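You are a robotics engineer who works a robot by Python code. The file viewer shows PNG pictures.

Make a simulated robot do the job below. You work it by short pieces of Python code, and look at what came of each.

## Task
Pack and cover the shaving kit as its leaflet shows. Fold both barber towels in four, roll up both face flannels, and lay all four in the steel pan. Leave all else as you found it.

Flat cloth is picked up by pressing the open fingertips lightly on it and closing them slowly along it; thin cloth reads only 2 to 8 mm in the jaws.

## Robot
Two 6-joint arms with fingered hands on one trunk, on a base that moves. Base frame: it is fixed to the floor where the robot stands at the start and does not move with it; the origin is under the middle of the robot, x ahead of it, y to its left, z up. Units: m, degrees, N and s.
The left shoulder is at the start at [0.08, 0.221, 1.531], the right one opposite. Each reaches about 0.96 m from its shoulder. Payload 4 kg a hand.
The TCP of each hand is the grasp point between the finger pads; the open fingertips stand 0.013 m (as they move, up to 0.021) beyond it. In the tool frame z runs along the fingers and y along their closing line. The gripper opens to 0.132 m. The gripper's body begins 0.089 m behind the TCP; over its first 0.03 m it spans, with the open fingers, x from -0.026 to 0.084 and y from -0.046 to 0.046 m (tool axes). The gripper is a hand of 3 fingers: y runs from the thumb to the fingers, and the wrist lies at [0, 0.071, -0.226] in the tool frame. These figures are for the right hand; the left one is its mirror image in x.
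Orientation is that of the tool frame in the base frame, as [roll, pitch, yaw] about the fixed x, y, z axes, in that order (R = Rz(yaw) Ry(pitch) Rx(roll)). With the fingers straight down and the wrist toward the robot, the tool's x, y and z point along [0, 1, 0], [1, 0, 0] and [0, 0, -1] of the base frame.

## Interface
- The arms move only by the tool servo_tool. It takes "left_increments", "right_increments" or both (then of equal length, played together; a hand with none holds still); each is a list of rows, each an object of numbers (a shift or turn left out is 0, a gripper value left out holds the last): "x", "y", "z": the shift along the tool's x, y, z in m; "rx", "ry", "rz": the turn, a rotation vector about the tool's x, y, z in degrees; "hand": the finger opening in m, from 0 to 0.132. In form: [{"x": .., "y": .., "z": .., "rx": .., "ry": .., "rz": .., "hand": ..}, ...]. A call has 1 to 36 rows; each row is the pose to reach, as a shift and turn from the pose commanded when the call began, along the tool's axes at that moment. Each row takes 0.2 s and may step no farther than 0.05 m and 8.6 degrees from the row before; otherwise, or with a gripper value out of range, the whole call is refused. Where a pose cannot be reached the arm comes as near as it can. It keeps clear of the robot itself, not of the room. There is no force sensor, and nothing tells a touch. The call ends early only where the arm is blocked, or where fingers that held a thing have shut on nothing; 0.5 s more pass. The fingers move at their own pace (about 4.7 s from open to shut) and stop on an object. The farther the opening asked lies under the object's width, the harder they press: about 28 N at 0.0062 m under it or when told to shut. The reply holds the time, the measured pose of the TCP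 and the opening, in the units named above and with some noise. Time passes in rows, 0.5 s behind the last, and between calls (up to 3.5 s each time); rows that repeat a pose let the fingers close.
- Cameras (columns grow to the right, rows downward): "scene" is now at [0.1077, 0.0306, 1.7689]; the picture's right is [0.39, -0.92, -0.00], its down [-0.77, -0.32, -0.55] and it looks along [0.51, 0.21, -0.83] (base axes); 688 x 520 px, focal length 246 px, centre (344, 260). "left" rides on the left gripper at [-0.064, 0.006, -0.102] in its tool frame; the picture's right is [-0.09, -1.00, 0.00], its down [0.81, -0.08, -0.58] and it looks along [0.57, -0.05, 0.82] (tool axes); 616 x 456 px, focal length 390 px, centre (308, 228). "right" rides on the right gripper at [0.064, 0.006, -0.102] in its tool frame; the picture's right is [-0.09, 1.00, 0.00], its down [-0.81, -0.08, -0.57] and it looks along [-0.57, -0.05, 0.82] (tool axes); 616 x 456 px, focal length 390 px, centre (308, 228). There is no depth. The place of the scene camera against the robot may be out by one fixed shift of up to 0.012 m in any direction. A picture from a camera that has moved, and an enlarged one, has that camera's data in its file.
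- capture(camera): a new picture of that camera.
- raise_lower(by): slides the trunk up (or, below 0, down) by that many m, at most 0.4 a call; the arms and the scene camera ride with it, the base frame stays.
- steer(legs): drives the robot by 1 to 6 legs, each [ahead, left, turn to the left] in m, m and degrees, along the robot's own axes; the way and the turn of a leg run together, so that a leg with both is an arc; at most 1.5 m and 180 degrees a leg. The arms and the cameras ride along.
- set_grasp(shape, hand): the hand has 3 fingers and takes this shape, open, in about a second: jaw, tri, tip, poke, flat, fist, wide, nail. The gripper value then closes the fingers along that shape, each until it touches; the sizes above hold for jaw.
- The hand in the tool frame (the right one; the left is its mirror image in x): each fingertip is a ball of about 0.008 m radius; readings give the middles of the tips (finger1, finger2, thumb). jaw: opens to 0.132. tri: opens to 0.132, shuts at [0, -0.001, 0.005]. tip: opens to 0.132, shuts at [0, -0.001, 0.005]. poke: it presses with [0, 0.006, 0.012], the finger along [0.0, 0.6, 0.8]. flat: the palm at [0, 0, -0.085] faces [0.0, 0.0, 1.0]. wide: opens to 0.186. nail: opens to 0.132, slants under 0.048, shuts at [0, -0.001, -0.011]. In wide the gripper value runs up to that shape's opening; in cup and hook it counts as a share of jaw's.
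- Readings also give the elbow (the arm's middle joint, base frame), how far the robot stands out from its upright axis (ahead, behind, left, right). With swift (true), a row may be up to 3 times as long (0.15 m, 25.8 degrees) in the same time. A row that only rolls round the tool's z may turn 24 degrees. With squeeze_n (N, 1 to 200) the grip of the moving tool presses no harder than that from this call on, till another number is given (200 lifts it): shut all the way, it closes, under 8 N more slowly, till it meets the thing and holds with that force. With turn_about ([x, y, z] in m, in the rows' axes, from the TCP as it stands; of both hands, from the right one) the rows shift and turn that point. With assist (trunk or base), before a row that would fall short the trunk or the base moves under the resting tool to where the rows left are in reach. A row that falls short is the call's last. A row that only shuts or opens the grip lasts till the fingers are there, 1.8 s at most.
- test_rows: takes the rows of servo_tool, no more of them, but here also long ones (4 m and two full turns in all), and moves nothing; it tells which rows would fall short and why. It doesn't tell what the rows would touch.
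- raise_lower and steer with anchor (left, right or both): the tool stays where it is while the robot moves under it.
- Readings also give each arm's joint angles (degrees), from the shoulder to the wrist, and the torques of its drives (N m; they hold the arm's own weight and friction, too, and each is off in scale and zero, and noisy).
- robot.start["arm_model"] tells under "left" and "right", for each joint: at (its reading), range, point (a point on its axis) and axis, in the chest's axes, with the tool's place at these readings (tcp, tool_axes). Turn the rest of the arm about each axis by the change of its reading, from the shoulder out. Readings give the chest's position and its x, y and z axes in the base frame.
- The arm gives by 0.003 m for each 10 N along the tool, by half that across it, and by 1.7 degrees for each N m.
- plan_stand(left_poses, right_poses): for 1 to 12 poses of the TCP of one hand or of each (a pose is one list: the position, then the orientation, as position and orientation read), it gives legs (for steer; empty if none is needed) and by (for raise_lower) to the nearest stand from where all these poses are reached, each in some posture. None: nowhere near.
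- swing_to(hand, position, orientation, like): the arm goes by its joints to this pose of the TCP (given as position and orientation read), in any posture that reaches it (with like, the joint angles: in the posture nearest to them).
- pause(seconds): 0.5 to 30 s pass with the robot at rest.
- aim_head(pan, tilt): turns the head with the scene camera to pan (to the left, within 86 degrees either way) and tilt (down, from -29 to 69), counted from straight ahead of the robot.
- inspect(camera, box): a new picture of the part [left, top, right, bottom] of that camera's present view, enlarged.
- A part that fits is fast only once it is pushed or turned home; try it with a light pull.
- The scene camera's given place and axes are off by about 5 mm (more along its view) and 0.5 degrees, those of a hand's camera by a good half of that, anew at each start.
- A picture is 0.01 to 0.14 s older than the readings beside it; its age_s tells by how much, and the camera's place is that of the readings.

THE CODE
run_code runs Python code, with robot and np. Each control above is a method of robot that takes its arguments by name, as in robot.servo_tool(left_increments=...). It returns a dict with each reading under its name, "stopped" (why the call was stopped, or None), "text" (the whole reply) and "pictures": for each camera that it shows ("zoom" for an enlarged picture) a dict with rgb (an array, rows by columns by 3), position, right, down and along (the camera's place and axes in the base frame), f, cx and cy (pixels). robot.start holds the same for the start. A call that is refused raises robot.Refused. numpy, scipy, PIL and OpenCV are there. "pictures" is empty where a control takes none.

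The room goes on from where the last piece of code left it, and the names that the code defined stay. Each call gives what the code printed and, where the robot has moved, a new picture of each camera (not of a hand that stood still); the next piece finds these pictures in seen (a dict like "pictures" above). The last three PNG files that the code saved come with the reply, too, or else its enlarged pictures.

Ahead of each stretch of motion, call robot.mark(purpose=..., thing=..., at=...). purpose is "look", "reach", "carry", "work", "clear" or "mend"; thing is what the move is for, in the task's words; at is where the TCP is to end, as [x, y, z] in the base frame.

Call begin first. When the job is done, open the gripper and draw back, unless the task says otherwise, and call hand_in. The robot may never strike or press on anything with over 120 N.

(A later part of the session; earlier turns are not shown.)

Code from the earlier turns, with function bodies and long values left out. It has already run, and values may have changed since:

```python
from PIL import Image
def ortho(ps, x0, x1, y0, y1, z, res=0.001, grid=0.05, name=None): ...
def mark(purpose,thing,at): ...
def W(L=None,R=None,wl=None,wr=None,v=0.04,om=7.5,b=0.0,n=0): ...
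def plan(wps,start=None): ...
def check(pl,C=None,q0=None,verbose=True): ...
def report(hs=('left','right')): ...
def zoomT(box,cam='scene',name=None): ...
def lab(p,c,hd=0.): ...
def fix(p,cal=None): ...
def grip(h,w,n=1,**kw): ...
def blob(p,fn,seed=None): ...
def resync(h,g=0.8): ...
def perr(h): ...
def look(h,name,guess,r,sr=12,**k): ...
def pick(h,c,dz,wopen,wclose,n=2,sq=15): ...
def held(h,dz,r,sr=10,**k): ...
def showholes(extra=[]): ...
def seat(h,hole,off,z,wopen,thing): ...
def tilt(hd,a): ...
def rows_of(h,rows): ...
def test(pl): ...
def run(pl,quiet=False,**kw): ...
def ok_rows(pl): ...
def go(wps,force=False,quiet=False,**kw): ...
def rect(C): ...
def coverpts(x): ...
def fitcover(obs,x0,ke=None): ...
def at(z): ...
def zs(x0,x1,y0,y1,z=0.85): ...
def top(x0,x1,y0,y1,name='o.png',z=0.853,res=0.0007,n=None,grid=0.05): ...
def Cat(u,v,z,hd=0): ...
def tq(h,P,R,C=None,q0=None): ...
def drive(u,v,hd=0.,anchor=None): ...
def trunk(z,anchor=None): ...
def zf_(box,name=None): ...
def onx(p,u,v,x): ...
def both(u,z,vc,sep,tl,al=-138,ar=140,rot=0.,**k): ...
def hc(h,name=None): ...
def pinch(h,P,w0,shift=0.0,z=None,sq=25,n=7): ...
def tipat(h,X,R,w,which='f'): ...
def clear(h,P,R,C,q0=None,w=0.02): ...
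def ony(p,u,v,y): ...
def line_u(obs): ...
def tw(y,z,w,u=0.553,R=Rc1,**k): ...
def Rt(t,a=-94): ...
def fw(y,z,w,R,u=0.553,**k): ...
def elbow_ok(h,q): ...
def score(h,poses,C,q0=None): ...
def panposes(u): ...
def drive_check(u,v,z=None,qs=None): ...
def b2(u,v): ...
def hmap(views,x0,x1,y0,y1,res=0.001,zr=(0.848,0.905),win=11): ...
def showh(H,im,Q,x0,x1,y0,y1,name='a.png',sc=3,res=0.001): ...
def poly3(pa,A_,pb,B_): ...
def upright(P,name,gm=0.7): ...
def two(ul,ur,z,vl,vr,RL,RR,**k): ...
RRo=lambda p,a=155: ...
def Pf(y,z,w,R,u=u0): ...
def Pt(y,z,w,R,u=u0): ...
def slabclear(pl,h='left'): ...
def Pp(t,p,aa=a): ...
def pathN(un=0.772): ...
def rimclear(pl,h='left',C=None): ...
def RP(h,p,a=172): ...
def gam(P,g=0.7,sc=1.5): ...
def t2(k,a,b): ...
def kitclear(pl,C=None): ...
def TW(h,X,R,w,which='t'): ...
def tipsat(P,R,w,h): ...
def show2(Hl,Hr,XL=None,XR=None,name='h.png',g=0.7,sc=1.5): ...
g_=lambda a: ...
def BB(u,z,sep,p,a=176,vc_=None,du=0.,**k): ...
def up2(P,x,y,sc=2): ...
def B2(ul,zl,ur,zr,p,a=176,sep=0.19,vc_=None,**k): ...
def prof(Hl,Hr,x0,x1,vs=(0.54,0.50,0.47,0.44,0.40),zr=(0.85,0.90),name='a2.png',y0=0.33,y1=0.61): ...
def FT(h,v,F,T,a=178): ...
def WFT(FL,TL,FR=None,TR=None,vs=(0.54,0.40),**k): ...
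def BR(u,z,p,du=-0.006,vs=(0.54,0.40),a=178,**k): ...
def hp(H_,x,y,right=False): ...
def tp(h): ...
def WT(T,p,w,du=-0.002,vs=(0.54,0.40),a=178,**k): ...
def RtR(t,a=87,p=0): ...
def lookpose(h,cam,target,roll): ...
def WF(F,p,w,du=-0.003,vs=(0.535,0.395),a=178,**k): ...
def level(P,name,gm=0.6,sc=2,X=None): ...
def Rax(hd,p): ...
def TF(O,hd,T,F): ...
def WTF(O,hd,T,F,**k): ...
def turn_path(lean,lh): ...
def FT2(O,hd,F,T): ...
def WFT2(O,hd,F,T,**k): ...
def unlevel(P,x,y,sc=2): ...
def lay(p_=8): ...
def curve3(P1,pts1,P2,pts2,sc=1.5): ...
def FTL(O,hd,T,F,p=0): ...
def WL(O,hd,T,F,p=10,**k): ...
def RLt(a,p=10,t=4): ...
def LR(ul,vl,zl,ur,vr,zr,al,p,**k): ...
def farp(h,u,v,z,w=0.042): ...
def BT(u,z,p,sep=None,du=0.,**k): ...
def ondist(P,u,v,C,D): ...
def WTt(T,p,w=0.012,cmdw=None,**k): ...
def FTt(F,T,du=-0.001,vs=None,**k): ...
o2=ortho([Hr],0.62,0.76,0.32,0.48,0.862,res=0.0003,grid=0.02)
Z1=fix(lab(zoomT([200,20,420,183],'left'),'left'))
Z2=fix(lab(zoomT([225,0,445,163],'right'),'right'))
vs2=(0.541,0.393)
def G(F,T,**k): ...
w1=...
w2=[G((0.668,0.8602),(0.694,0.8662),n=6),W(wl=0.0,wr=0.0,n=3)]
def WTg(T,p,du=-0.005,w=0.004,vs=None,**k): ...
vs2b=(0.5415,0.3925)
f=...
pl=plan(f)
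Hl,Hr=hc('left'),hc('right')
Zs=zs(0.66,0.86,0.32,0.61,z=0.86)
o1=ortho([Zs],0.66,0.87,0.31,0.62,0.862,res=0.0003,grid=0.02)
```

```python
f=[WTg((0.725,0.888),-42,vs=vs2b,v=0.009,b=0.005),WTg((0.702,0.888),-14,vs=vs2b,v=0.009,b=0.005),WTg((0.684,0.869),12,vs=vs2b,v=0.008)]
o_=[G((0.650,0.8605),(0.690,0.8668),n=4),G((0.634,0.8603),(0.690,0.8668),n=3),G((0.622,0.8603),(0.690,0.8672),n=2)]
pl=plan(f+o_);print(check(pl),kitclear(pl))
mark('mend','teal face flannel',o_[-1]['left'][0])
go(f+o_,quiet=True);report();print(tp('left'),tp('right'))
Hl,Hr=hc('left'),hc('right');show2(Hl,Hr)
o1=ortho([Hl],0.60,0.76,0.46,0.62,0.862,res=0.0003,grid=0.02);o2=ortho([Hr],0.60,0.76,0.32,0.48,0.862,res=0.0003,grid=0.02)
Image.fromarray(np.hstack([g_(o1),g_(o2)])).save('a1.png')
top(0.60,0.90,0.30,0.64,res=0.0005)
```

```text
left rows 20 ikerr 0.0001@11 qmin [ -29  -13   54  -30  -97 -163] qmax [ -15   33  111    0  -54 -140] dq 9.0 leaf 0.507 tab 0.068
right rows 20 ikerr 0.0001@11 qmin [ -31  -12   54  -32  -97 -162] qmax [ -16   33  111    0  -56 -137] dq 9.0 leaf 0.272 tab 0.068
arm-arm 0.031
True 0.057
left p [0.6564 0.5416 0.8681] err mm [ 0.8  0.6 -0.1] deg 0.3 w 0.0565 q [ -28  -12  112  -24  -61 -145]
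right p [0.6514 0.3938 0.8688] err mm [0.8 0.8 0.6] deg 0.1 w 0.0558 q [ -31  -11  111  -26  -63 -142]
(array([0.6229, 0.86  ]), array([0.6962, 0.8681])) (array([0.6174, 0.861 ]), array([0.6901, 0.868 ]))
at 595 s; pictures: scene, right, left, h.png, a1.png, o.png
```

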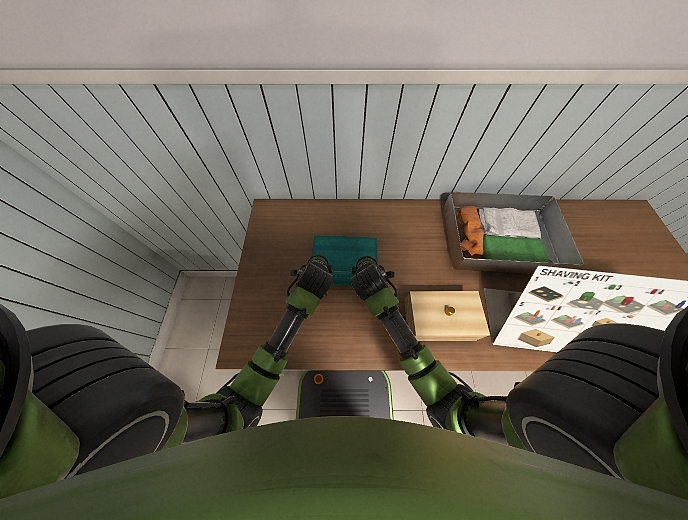

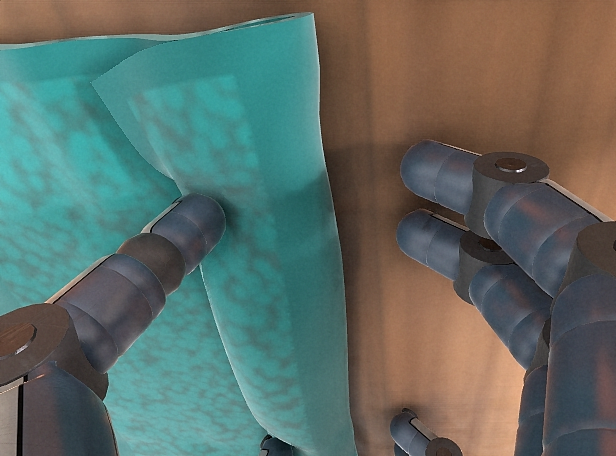

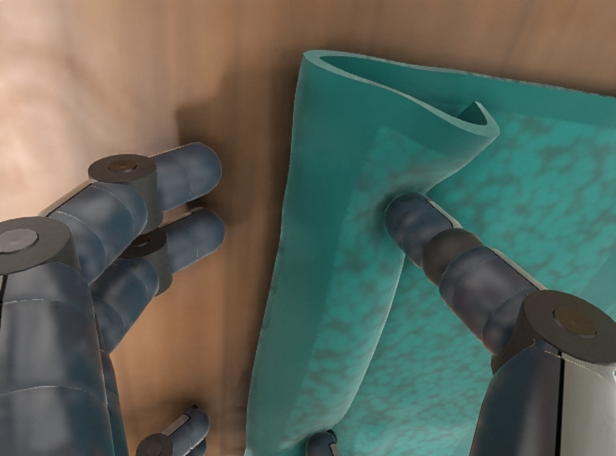

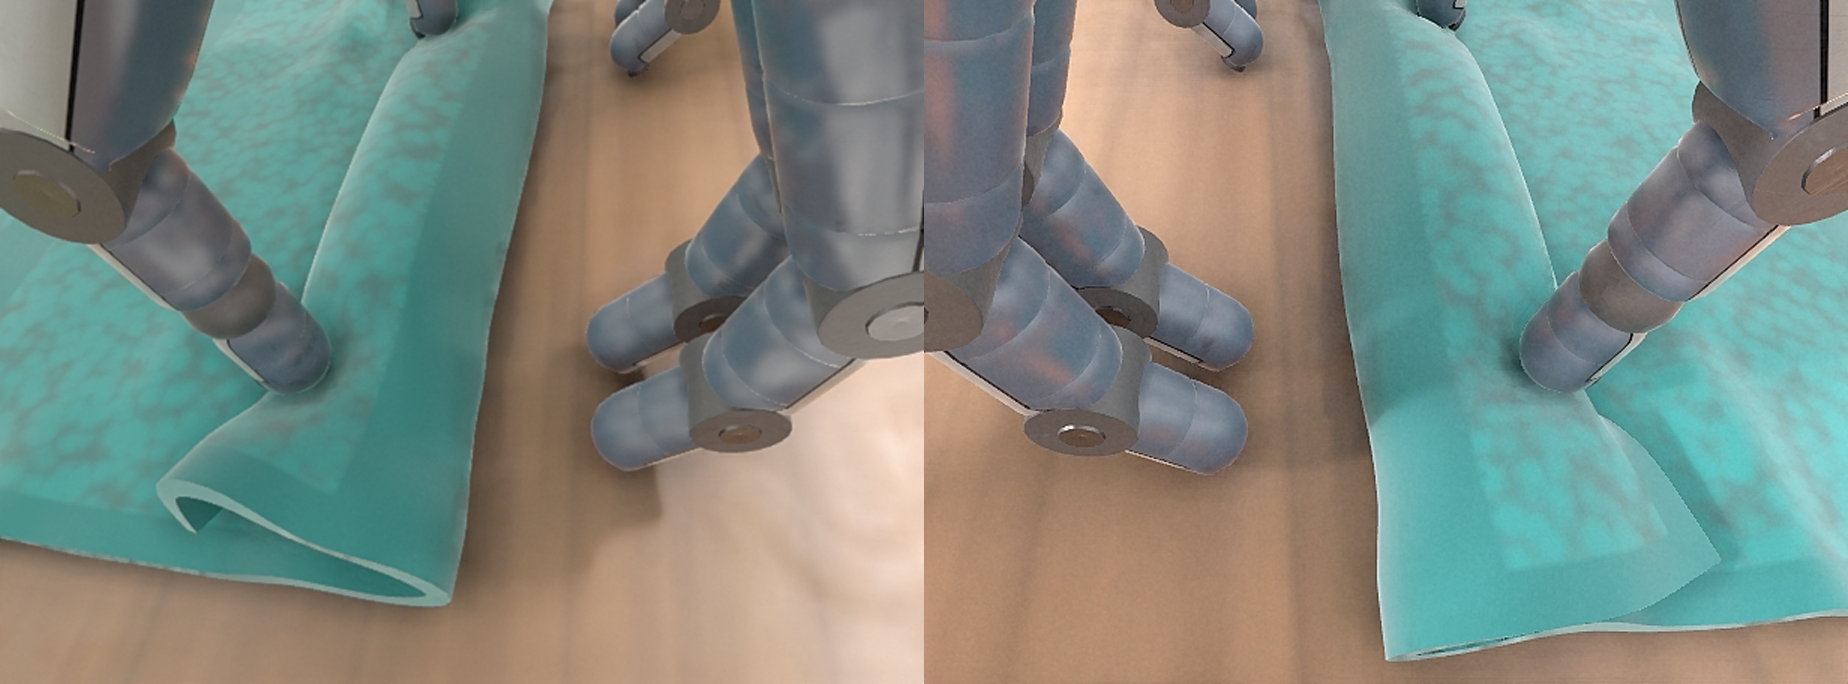

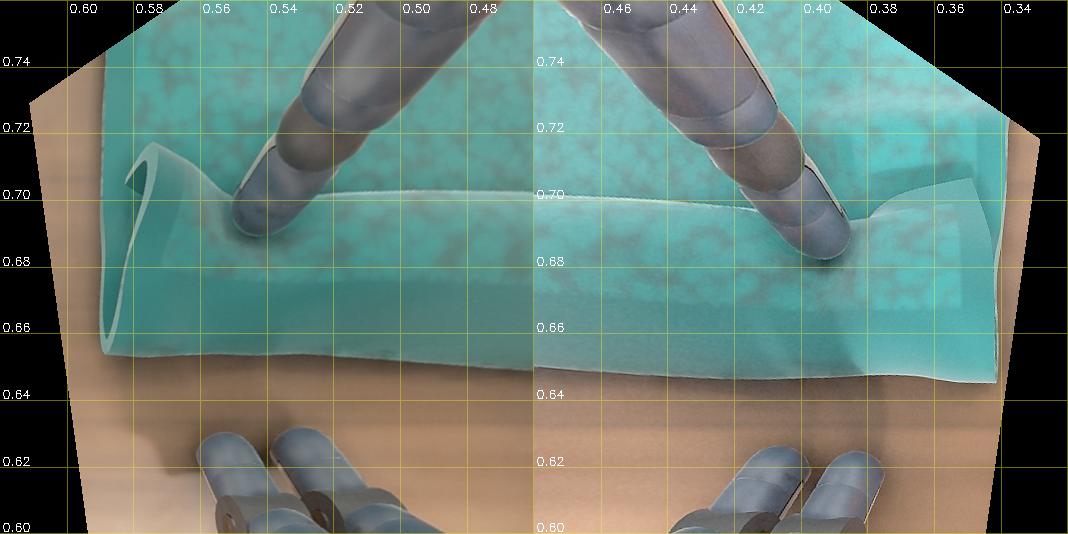

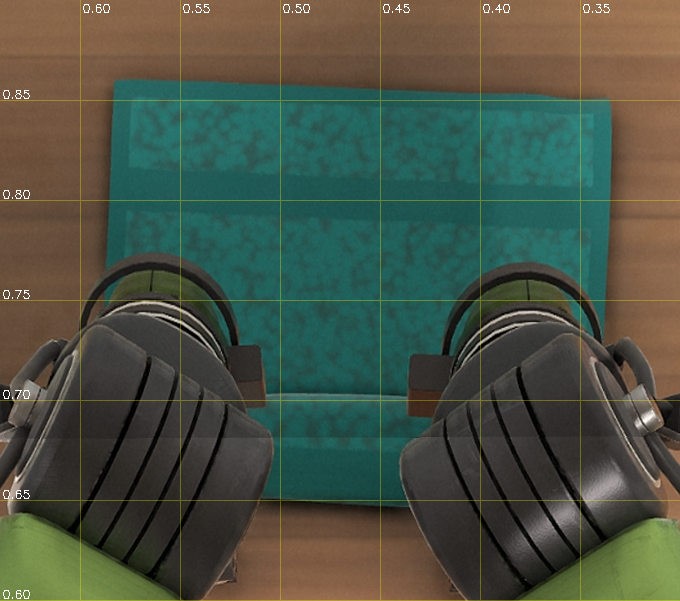

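```python
def G(F,T,du=-0.0065,**k): return FTt(F,T,du=du,vs=vs2,**k)
Tt=(0.694,0.8672)
w1=[G((0.644,0.8592),Tt,n=5),G((0.651,0.8594),Tt,n=2),G((0.658,0.866),Tt,n=2),G((0.666,0.874),Tt,n=2)]
mark('work','teal face flannel',w1[-1]['left'][0])
go(w1,quiet=True);report();print(tp('left'),tp('right'))
Hl,Hr=hc('left'),hc('right');show2(Hl,Hr)
```

```text
left p [0.6819 0.5411 0.8746] err mm [ 0.6  0.1 -0.3] deg 0.2 w 0.009 q [ -21    4  100  -10  -81 -157]
right p [0.6753 0.3939 0.8742] err mm [ 0.6  0.9 -0.7] deg 0.2 w 0.008 q [ -23    4  100  -11  -82 -155]
(array([0.6685, 0.8735]), array([0.6927, 0.867 ])) (array([0.662 , 0.8727]), array([0.6859, 0.8688]))
at 598 s; pictures: scene, right, left, h.png
```

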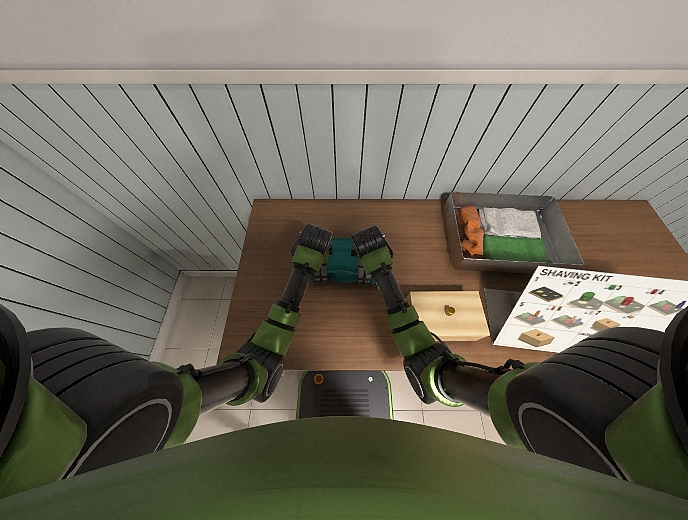

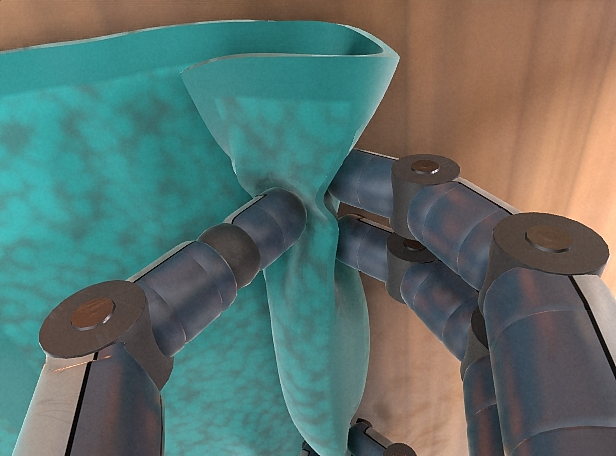

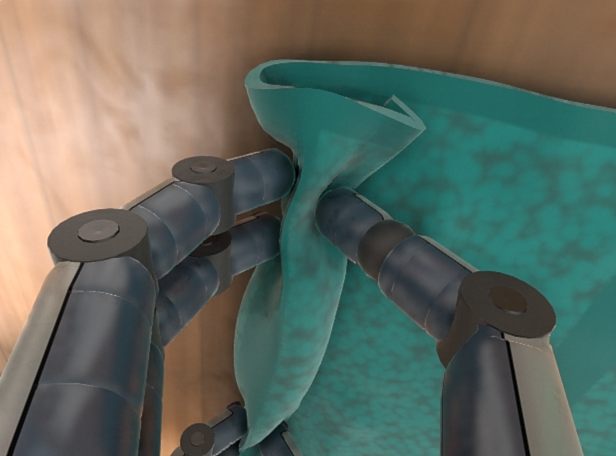

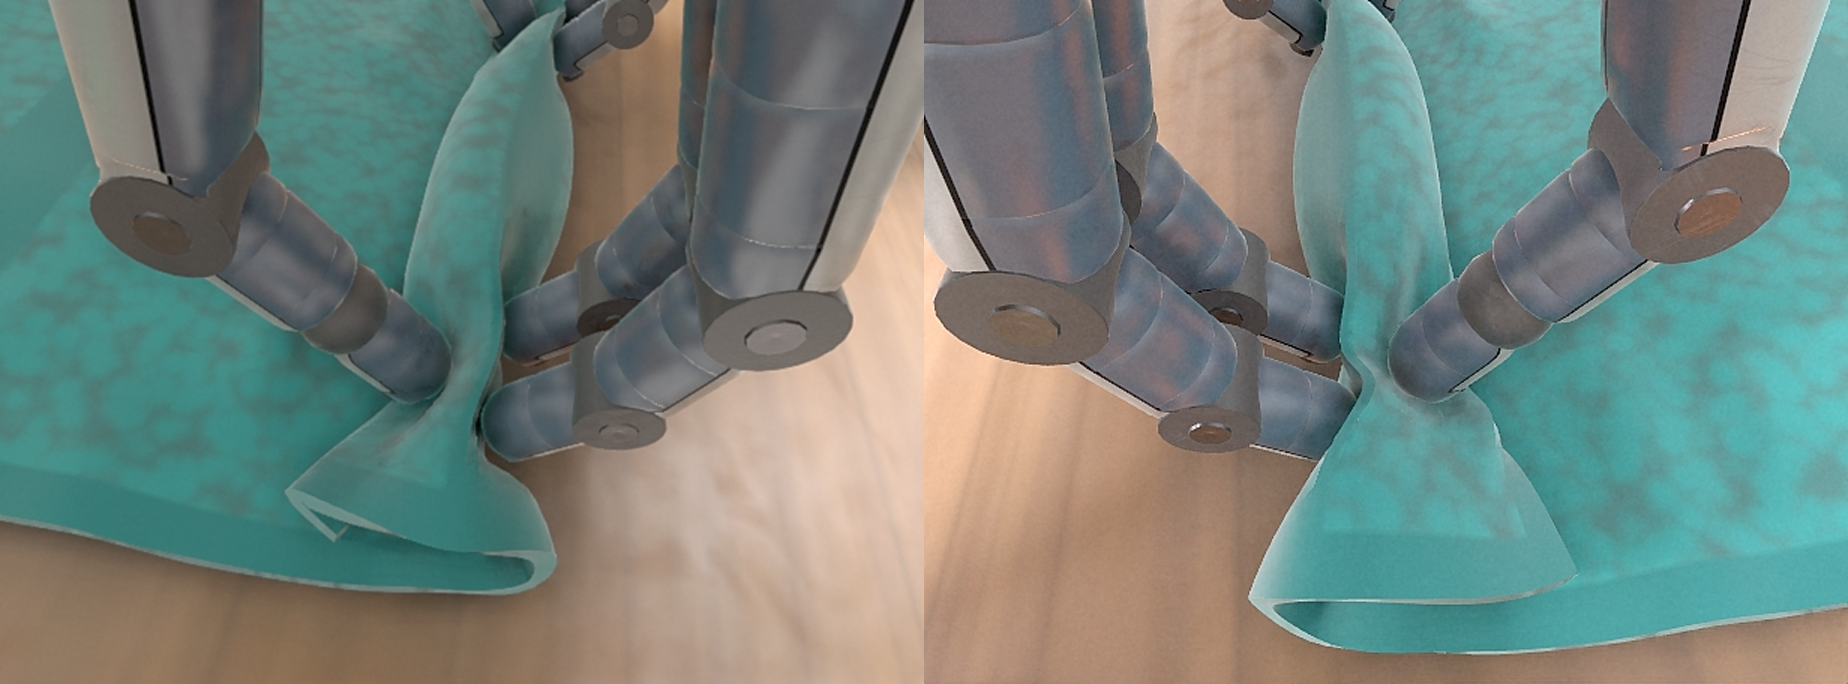

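```python
go([G((0.673,0.878),(0.695,0.8685),n=2),W(wl=0.0,wr=0.0,n=3)],quiet=True,squeeze_n=25);report();print(tp('left'),tp('right'))
f=[WTg((0.699,0.884),-36,du=-0.0065,vs=vs2b,v=0.008,b=0.004),WTg((0.715,0.884),-49,du=-0.0065,vs=vs2b,v=0.007,b=0.005),WTg((0.729,0.870),-52,du=-0.0065,vs=vs2b,v=0.007)]
go(f,quiet=True);report();print(tp('left'),tp('right'))
Hl,Hr=hc('left'),hc('right');show2(Hl,Hr)
Zs=zs(0.66,0.86,0.32,0.61,z=0.86);o1=ortho([Zs],0.66,0.87,0.31,0.62,0.862,res=0.0003,grid=0.02);Image.fromarray(g_(o1)).save('a2.png')
```

```text
left p [0.6872 0.541  0.8768] err mm [ 1.3  0.  -0.5] deg 0.1 w 0.0063 q [ -19   10   92   -6  -89 -159]
right p [0.6803 0.394  0.8768] err mm [ 0.8  1.  -0.5] deg 0.1 w 0.0055 q [ -21   10   92   -7  -89 -157]
(array([0.6778, 0.8766]), array([0.6944, 0.8701])) (array([0.6713, 0.8771]), array([0.686 , 0.8726]))
left p [0.7272 0.5408 0.8798] err mm [ 1.2 -0.2 -0.5] deg 0.2 w 0.0063 q [ -14   35   48    1  -95 -164]
right p [0.7205 0.3942 0.8793] err mm [ 1.   1.2 -1. ] deg 0.2 w 0.0057 q [ -16   34   50    1  -96 -162]
(array([0.7185, 0.8835]), array([0.7304, 0.8724])) (array([0.7123, 0.8839]), array([0.7233, 0.8741]))
at 605 s; pictures: scene, right, left, h.png, a2.png
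```

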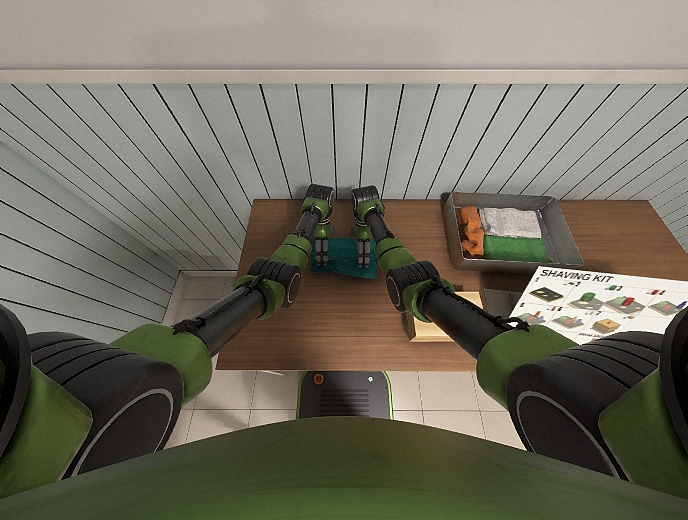

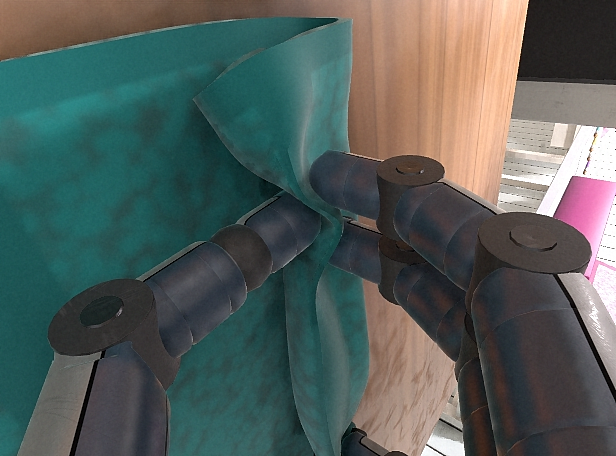

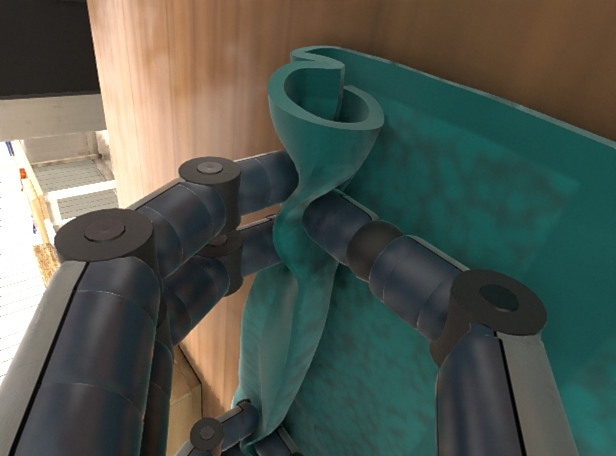

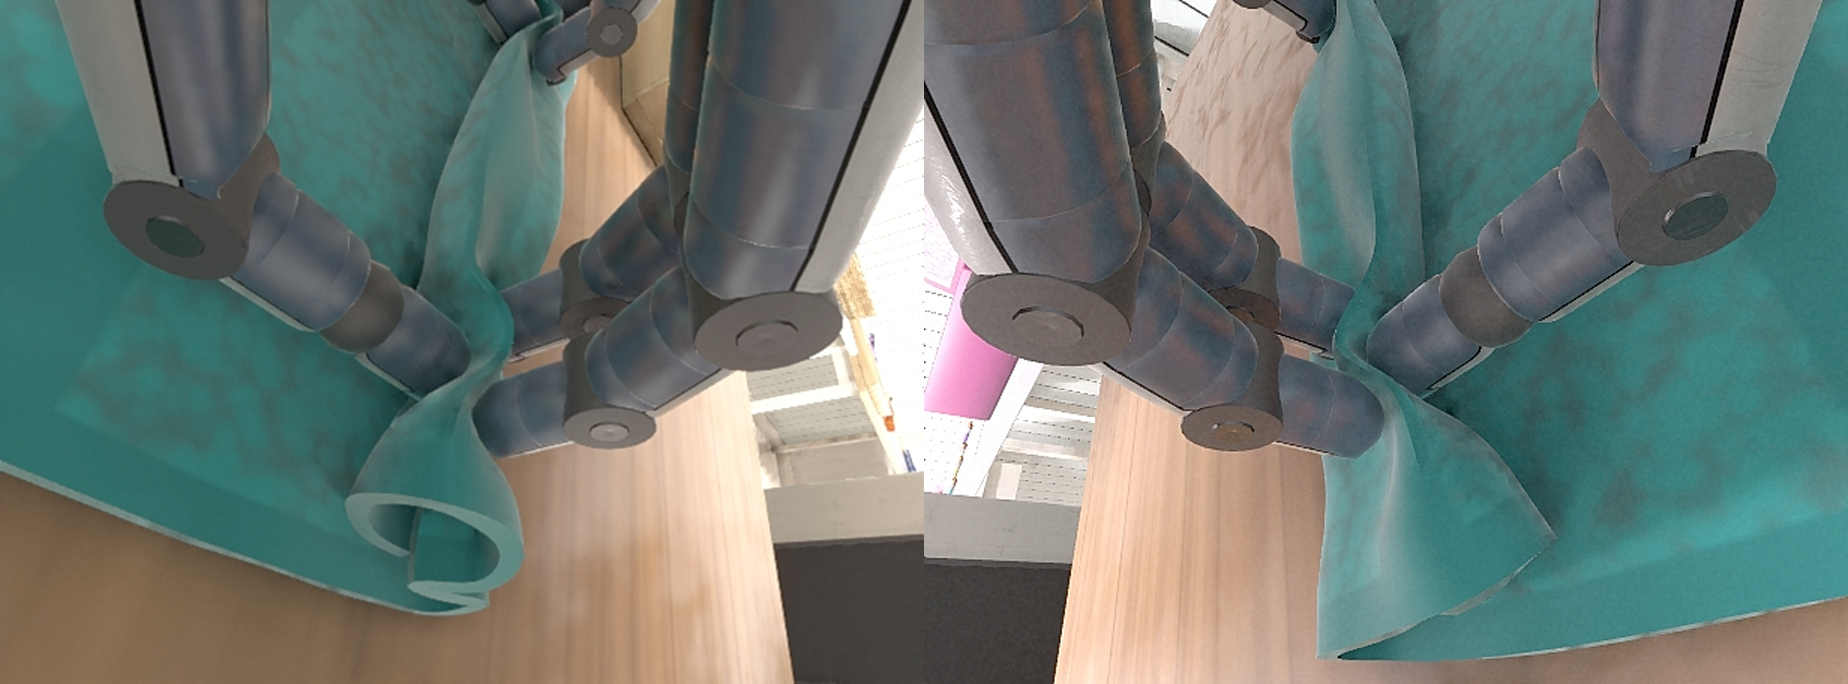

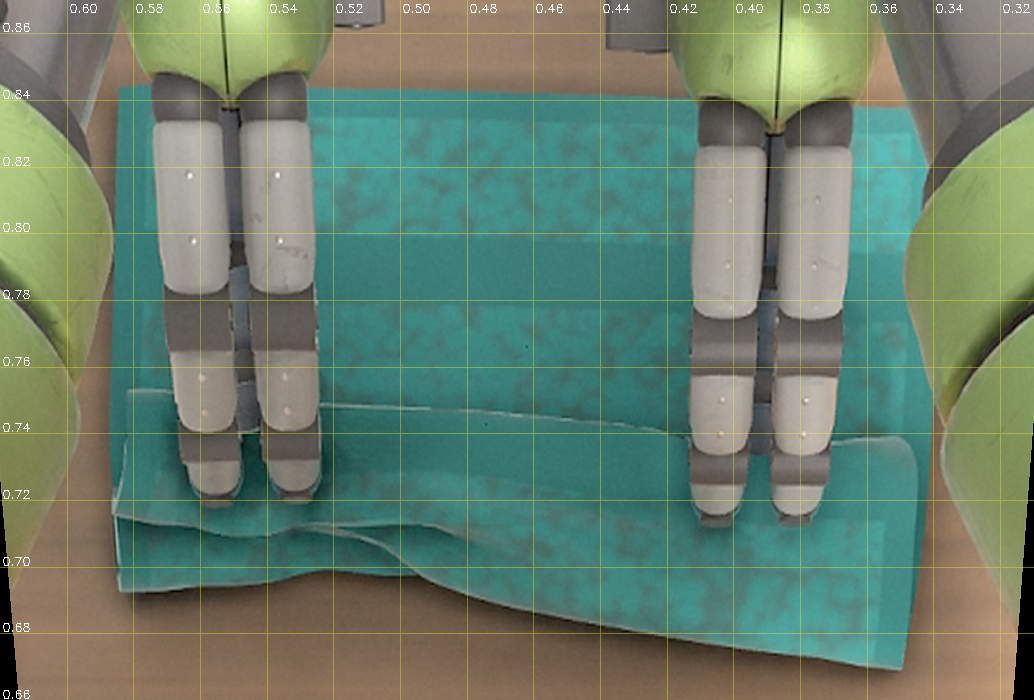

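```python
f=[WTg((0.716,0.882),-46,du=-0.003,vs=vs2b,v=0.007,b=0.004),WTg((0.699,0.879),-40,du=0.001,vs=vs2b,v=0.007,b=0.003),WTg((0.703,0.868),-40,du=0.0,vs=vs2b,v=0.006)]
mark('mend','teal face flannel',f[-1]['left'][0])
go(f,quiet=True);report();print(tp('left'),tp('right'))
Hl,Hr=hc('left'),hc('right');show2(Hl,Hr,name='a1.png')
rel=[G((0.690,0.884),(0.716,0.8665),du=0.0,n=3,b=0.003),G((0.693,0.879),(0.736,0.867),du=-0.001,n=4)]
go(rel,quiet=True);report();print(tp('left'),tp('right'))
Hl,Hr=hc('left'),hc('right');show2(Hl,Hr)
Zs=zs(0.66,0.86,0.32,0.61,z=0.86);o1=ortho([Zs],0.64,0.87,0.31,0.62,0.862,res=0.0003,grid=0.02);Image.fromarray(g_(o1)).save('a2.png')
```

```text
left p [0.6985 0.541  0.8773] err mm [ 0.5  0.1 -0.2] deg 0.1 w 0.0063 q [ -16   21   74   -2  -96 -162]
right p [0.6981 0.3933 0.8773] err mm [ 0.2  0.3 -0.2] deg 0.2 w 0.0057 q [ -18   21   74   -2  -96 -160]
(array([0.6892, 0.8791]), array([0.7031, 0.8707])) (array([0.6891, 0.8802]), array([0.7009, 0.8723]))
left p [0.7167 0.5407 0.8767] err mm [ 0.9 -0.3 -0.6] deg 0.2 w 0.0278 q [ -19   10   93   -9  -81 -159]
right p [0.7148 0.3938 0.8771] err mm [-0.   0.8 -0.2] deg 0.2 w 0.0285 q [ -21   10   93  -10  -82 -157]
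(array([0.6941, 0.8787]), array([0.7372, 0.866 ])) (array([0.6923, 0.8788]), array([0.7356, 0.8661]))
at 611 s; pictures: scene, right, left, a1.png, h.png, a2.png
```

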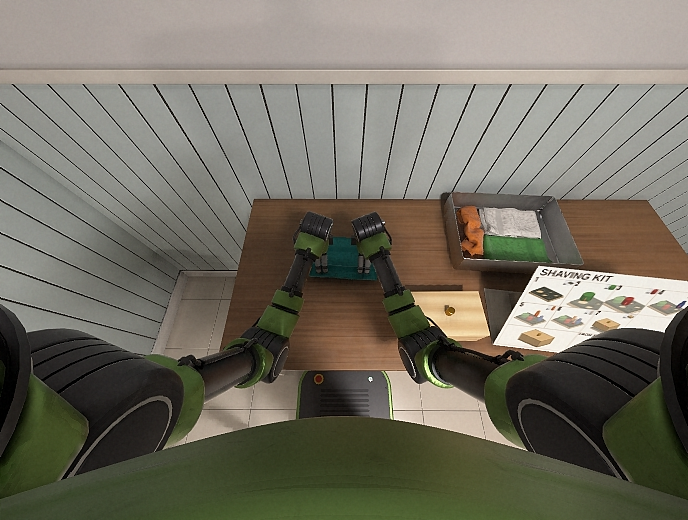

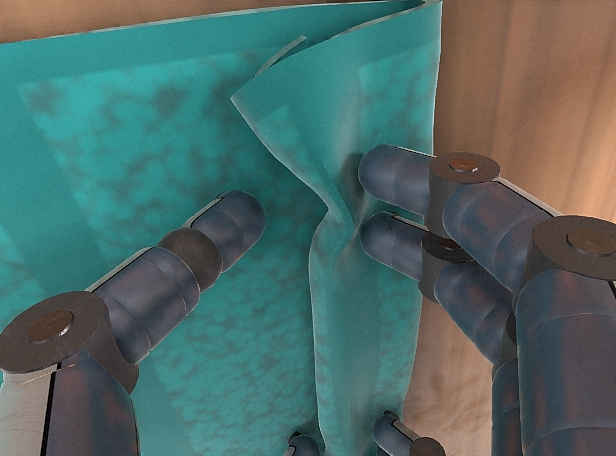

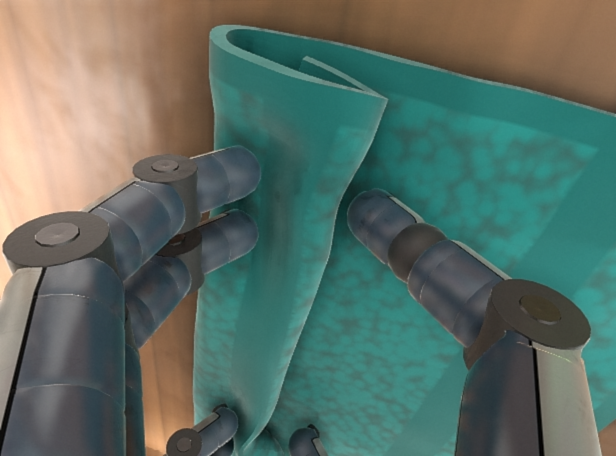

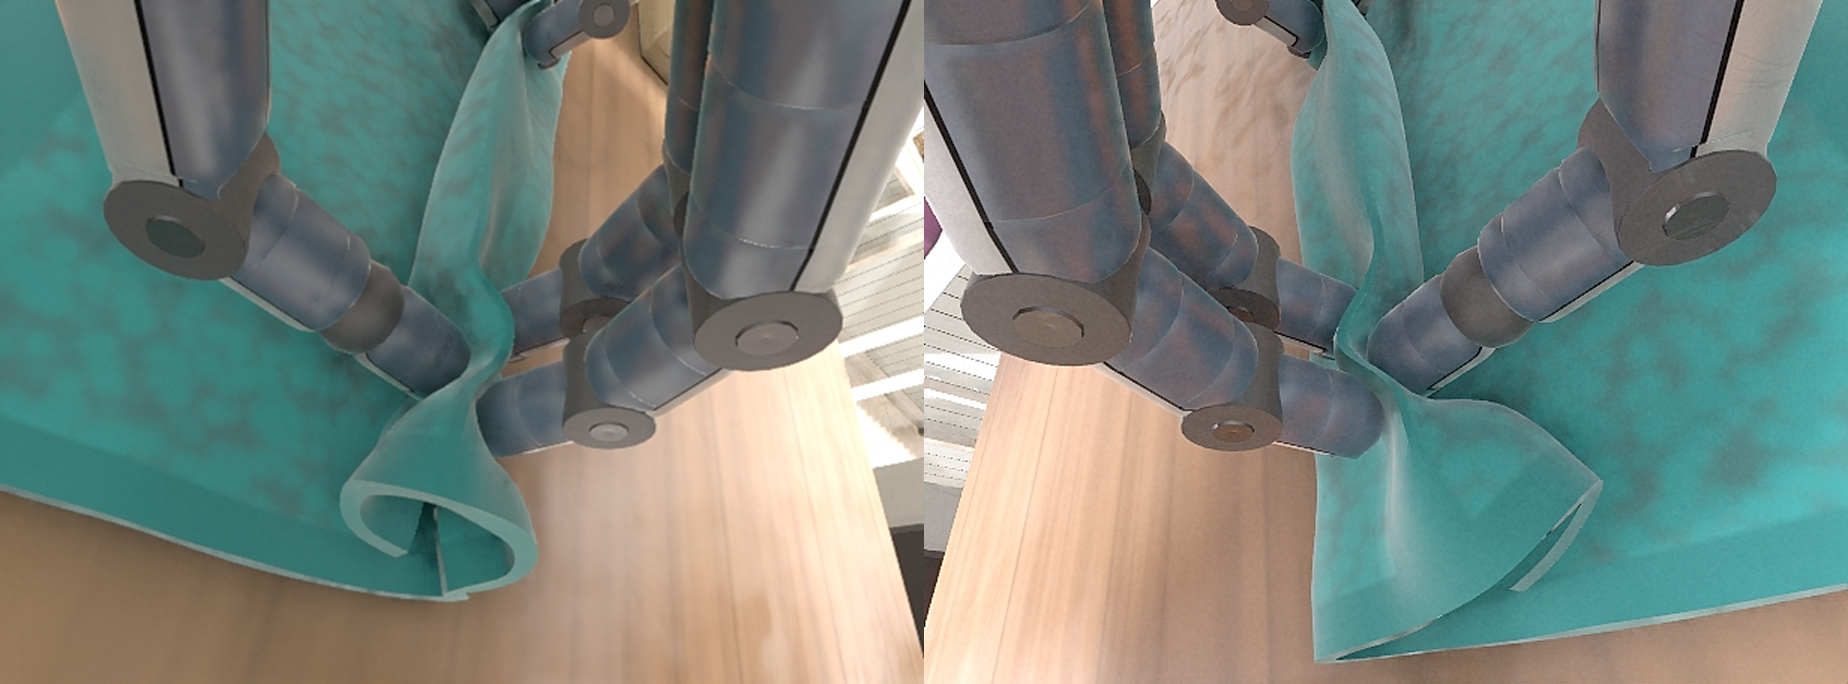

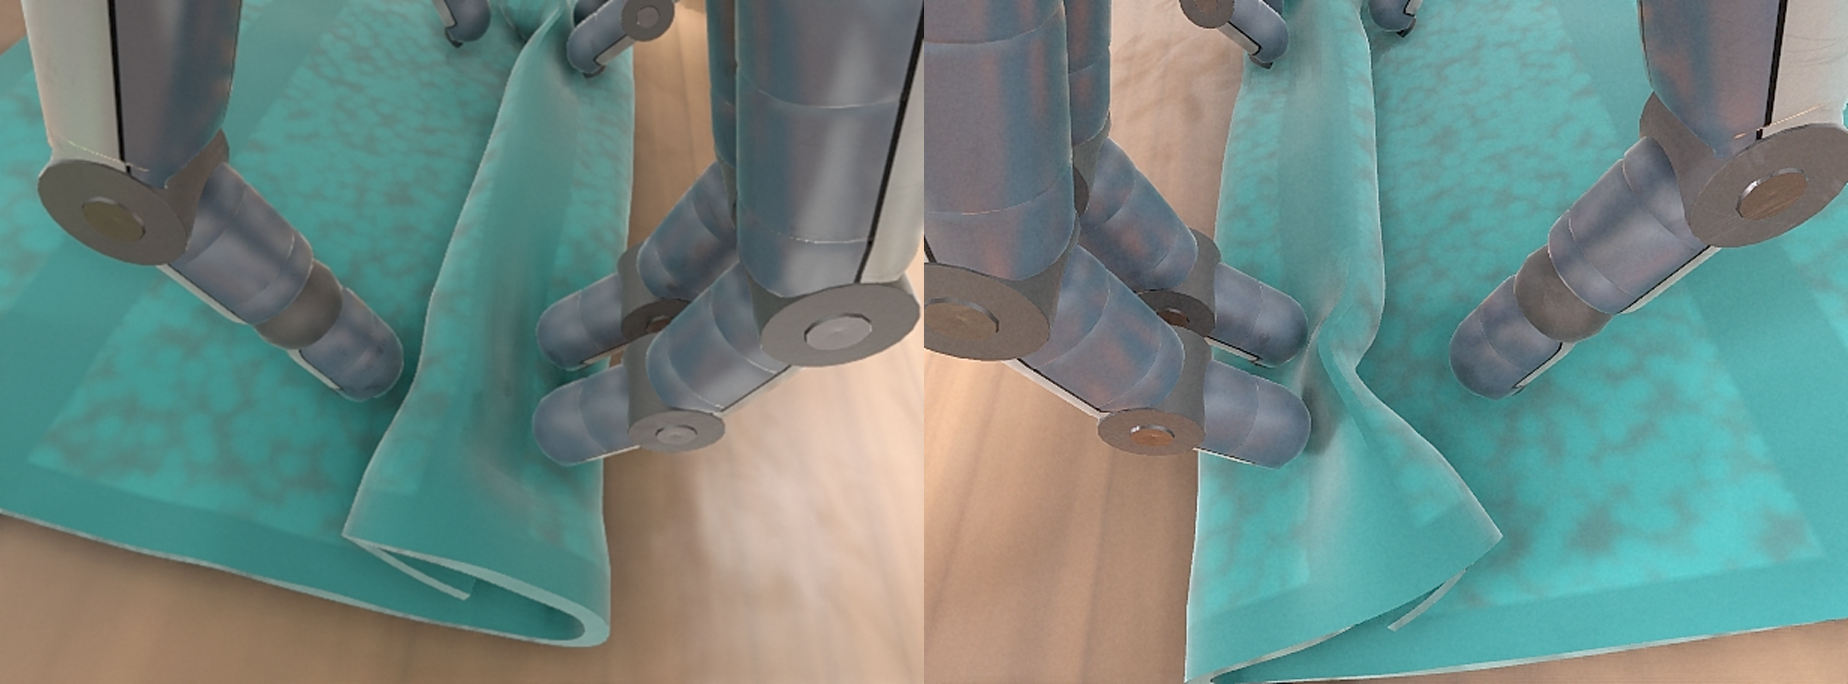

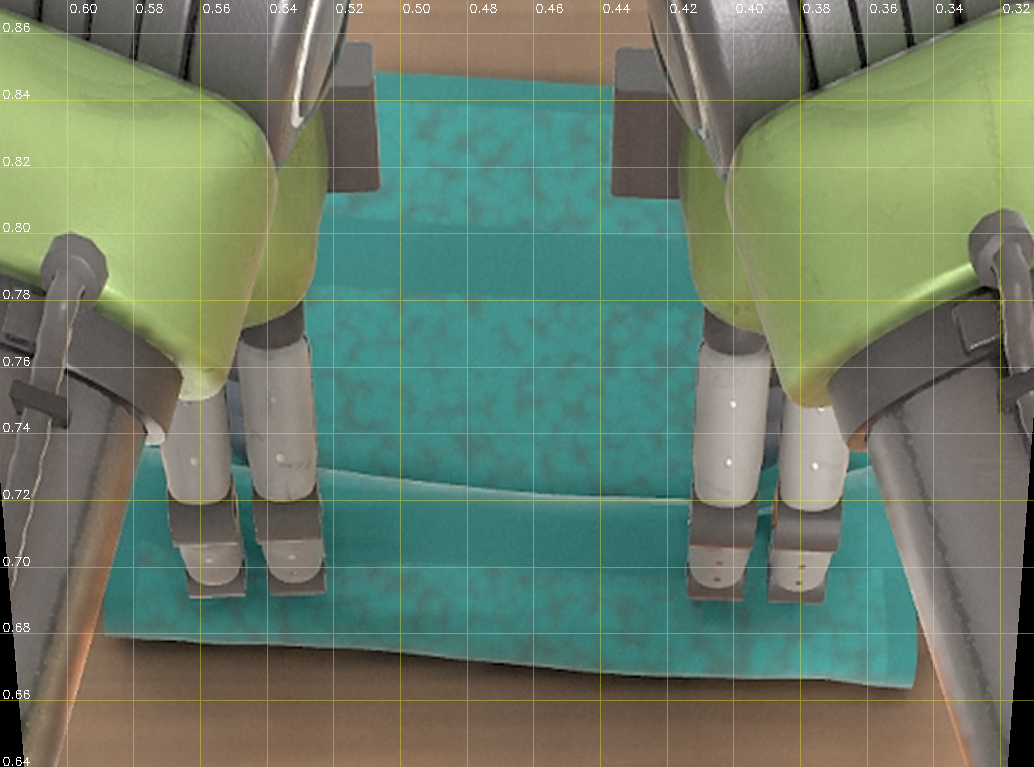

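```python
def G(F,T,du=-0.009,**k): return FTt(F,T,du=du,vs=vs2,**k)
w1=[G((0.690,0.892),(0.733,0.890),du=-0.004,v=0.011,b=0.005),G((0.660,0.886),(0.708,0.890),v=0.011,b=0.006),G((0.656,0.868),(0.706,0.877),v=0.009),G((0.657,0.8590),(0.706,0.8675),v=0.005)]
mark('reach','teal face flannel',w1[-1]['left'][0])
go(w1,quiet=True);report();print(tp('left'),tp('right'))
Hl,Hr=hc('left'),hc('right');show2(Hl,Hr)
o1=ortho([Hl],0.62,0.78,0.46,0.62,0.862,res=0.0003,grid=0.02);o2=ortho([Hr],0.62,0.78,0.32,0.48,0.862,res=0.0003,grid=0.02)
Image.fromarray(np.hstack([g_(o1),g_(o2)])).save('a1.png')
```

```text
left p [0.6815 0.5408 0.8683] err mm [ 0.7 -0.2  0.6] deg 0.3 w 0.033 q [ -27  -10  109  -27  -57 -144]
right p [0.672  0.3935 0.8682] err mm [0.2 0.5 0.5] deg 0.2 w 0.0335 q [ -30  -10  109  -29  -58 -140]
(array([0.6576, 0.8596]), array([0.7077, 0.8681])) (array([0.6483, 0.8594]), array([0.699 , 0.8683]))
at 613 s; pictures: scene, right, left, h.png, a1.png
```

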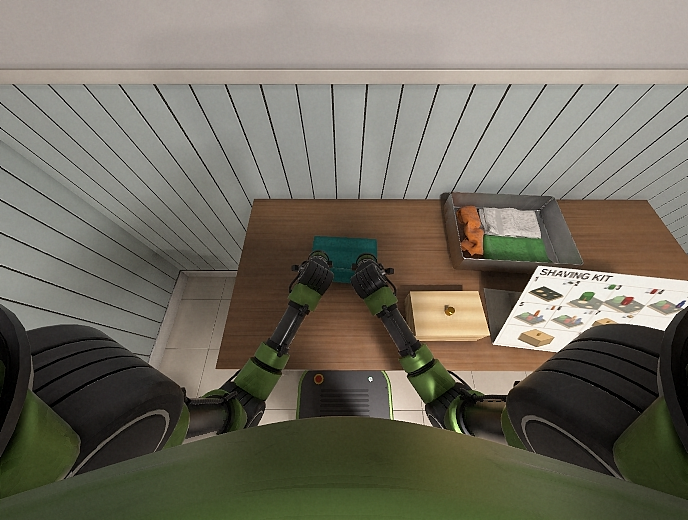

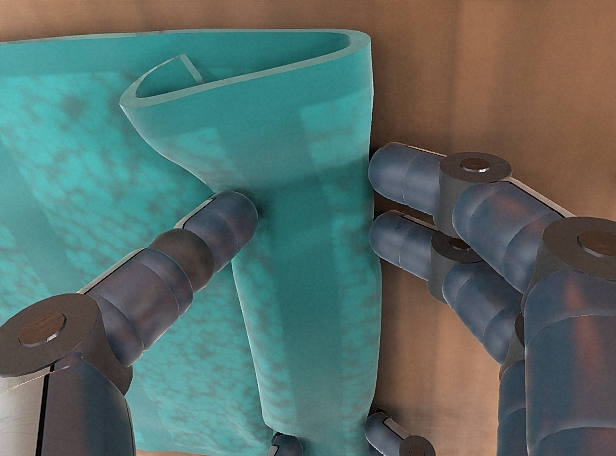

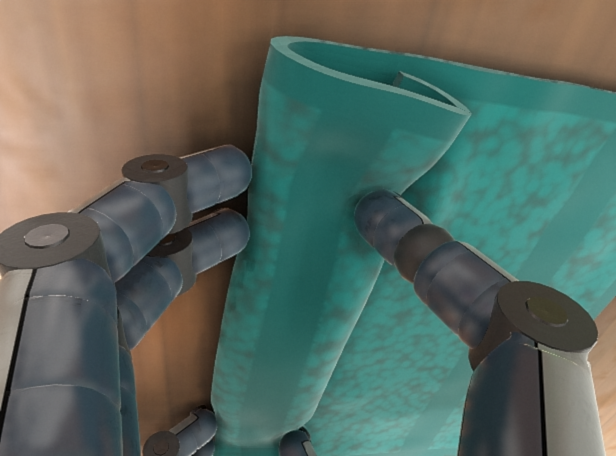

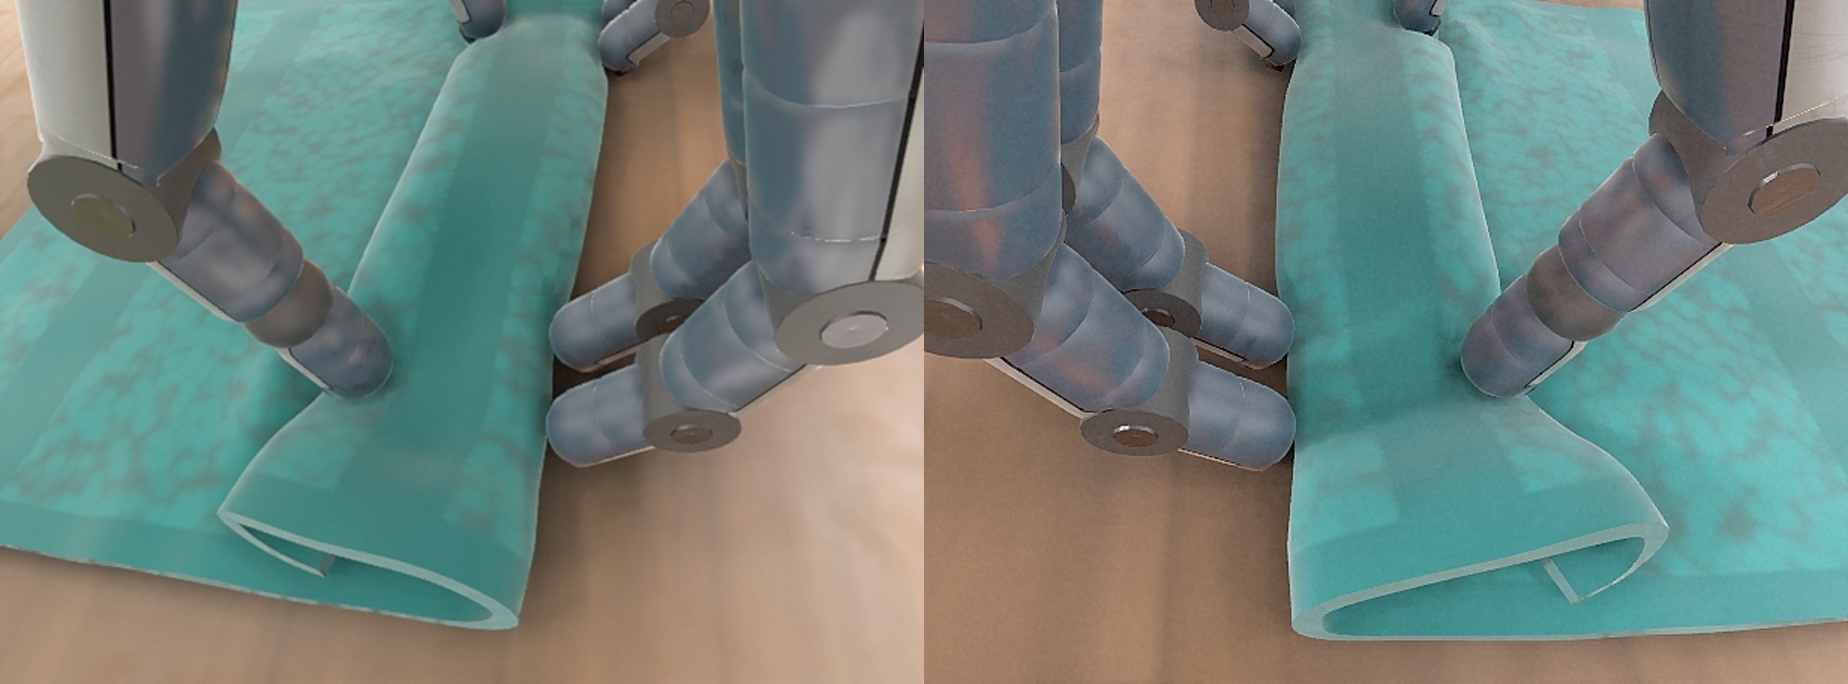

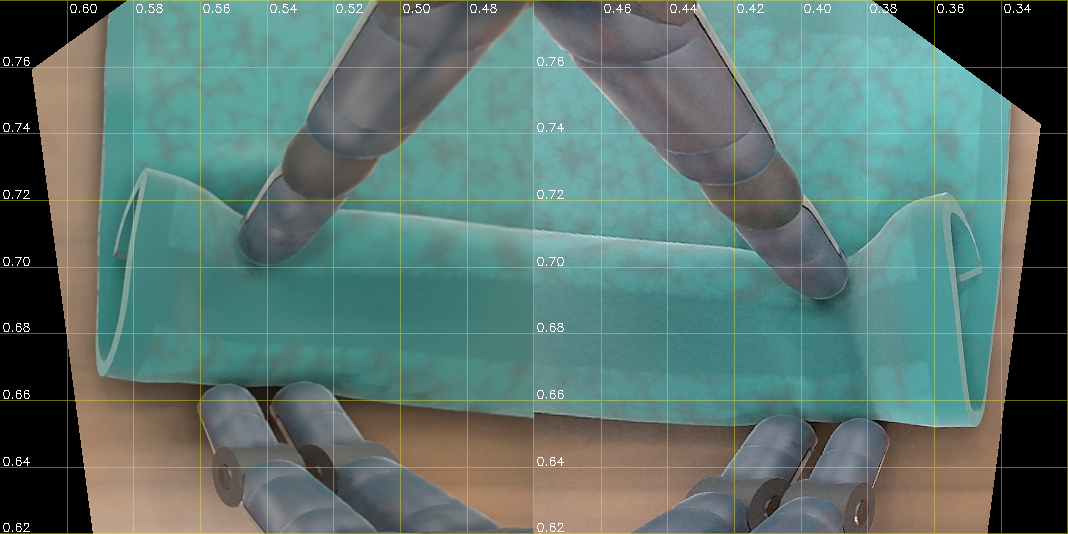

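```python
def G(F,T,du=-0.0105,**k): return FTt(F,T,du=du,vs=vs2,**k)
w1=[G((0.657,0.8592),(0.704,0.879),du=-0.0095,n=2,b=0.003),G((0.657,0.8590),(0.694,0.878),n=2,b=0.003),G((0.657,0.8588),(0.694,0.8672),n=2)]
w2=[G((0.667,0.8590),(0.692,0.8672),n=4),W(wl=0.0,wr=0.0,n=3)]
go(w1+w2,quiet=True,squeeze_n=25);report();print(tp('left'),tp('right'))
Hl,Hr=hc('left'),hc('right');show2(Hl,Hr)
```

```text
left p [0.6786 0.5409 0.8671] err mm [ 0.3 -0.1 -0.3] deg 0.2 w 0.0075 q [ -30  -14  110  -34  -50 -136]
right p [0.668  0.3936 0.8674] err mm [ 0.2  0.6 -0. ] deg 0.1 w 0.0065 q [ -33  -14  110  -38  -52 -132]
(array([0.6729, 0.8627]), array([0.6842, 0.8674])) (array([0.6632, 0.8633]), array([0.6751, 0.8683]))
at 617 s; pictures: scene, right, left, h.png
```

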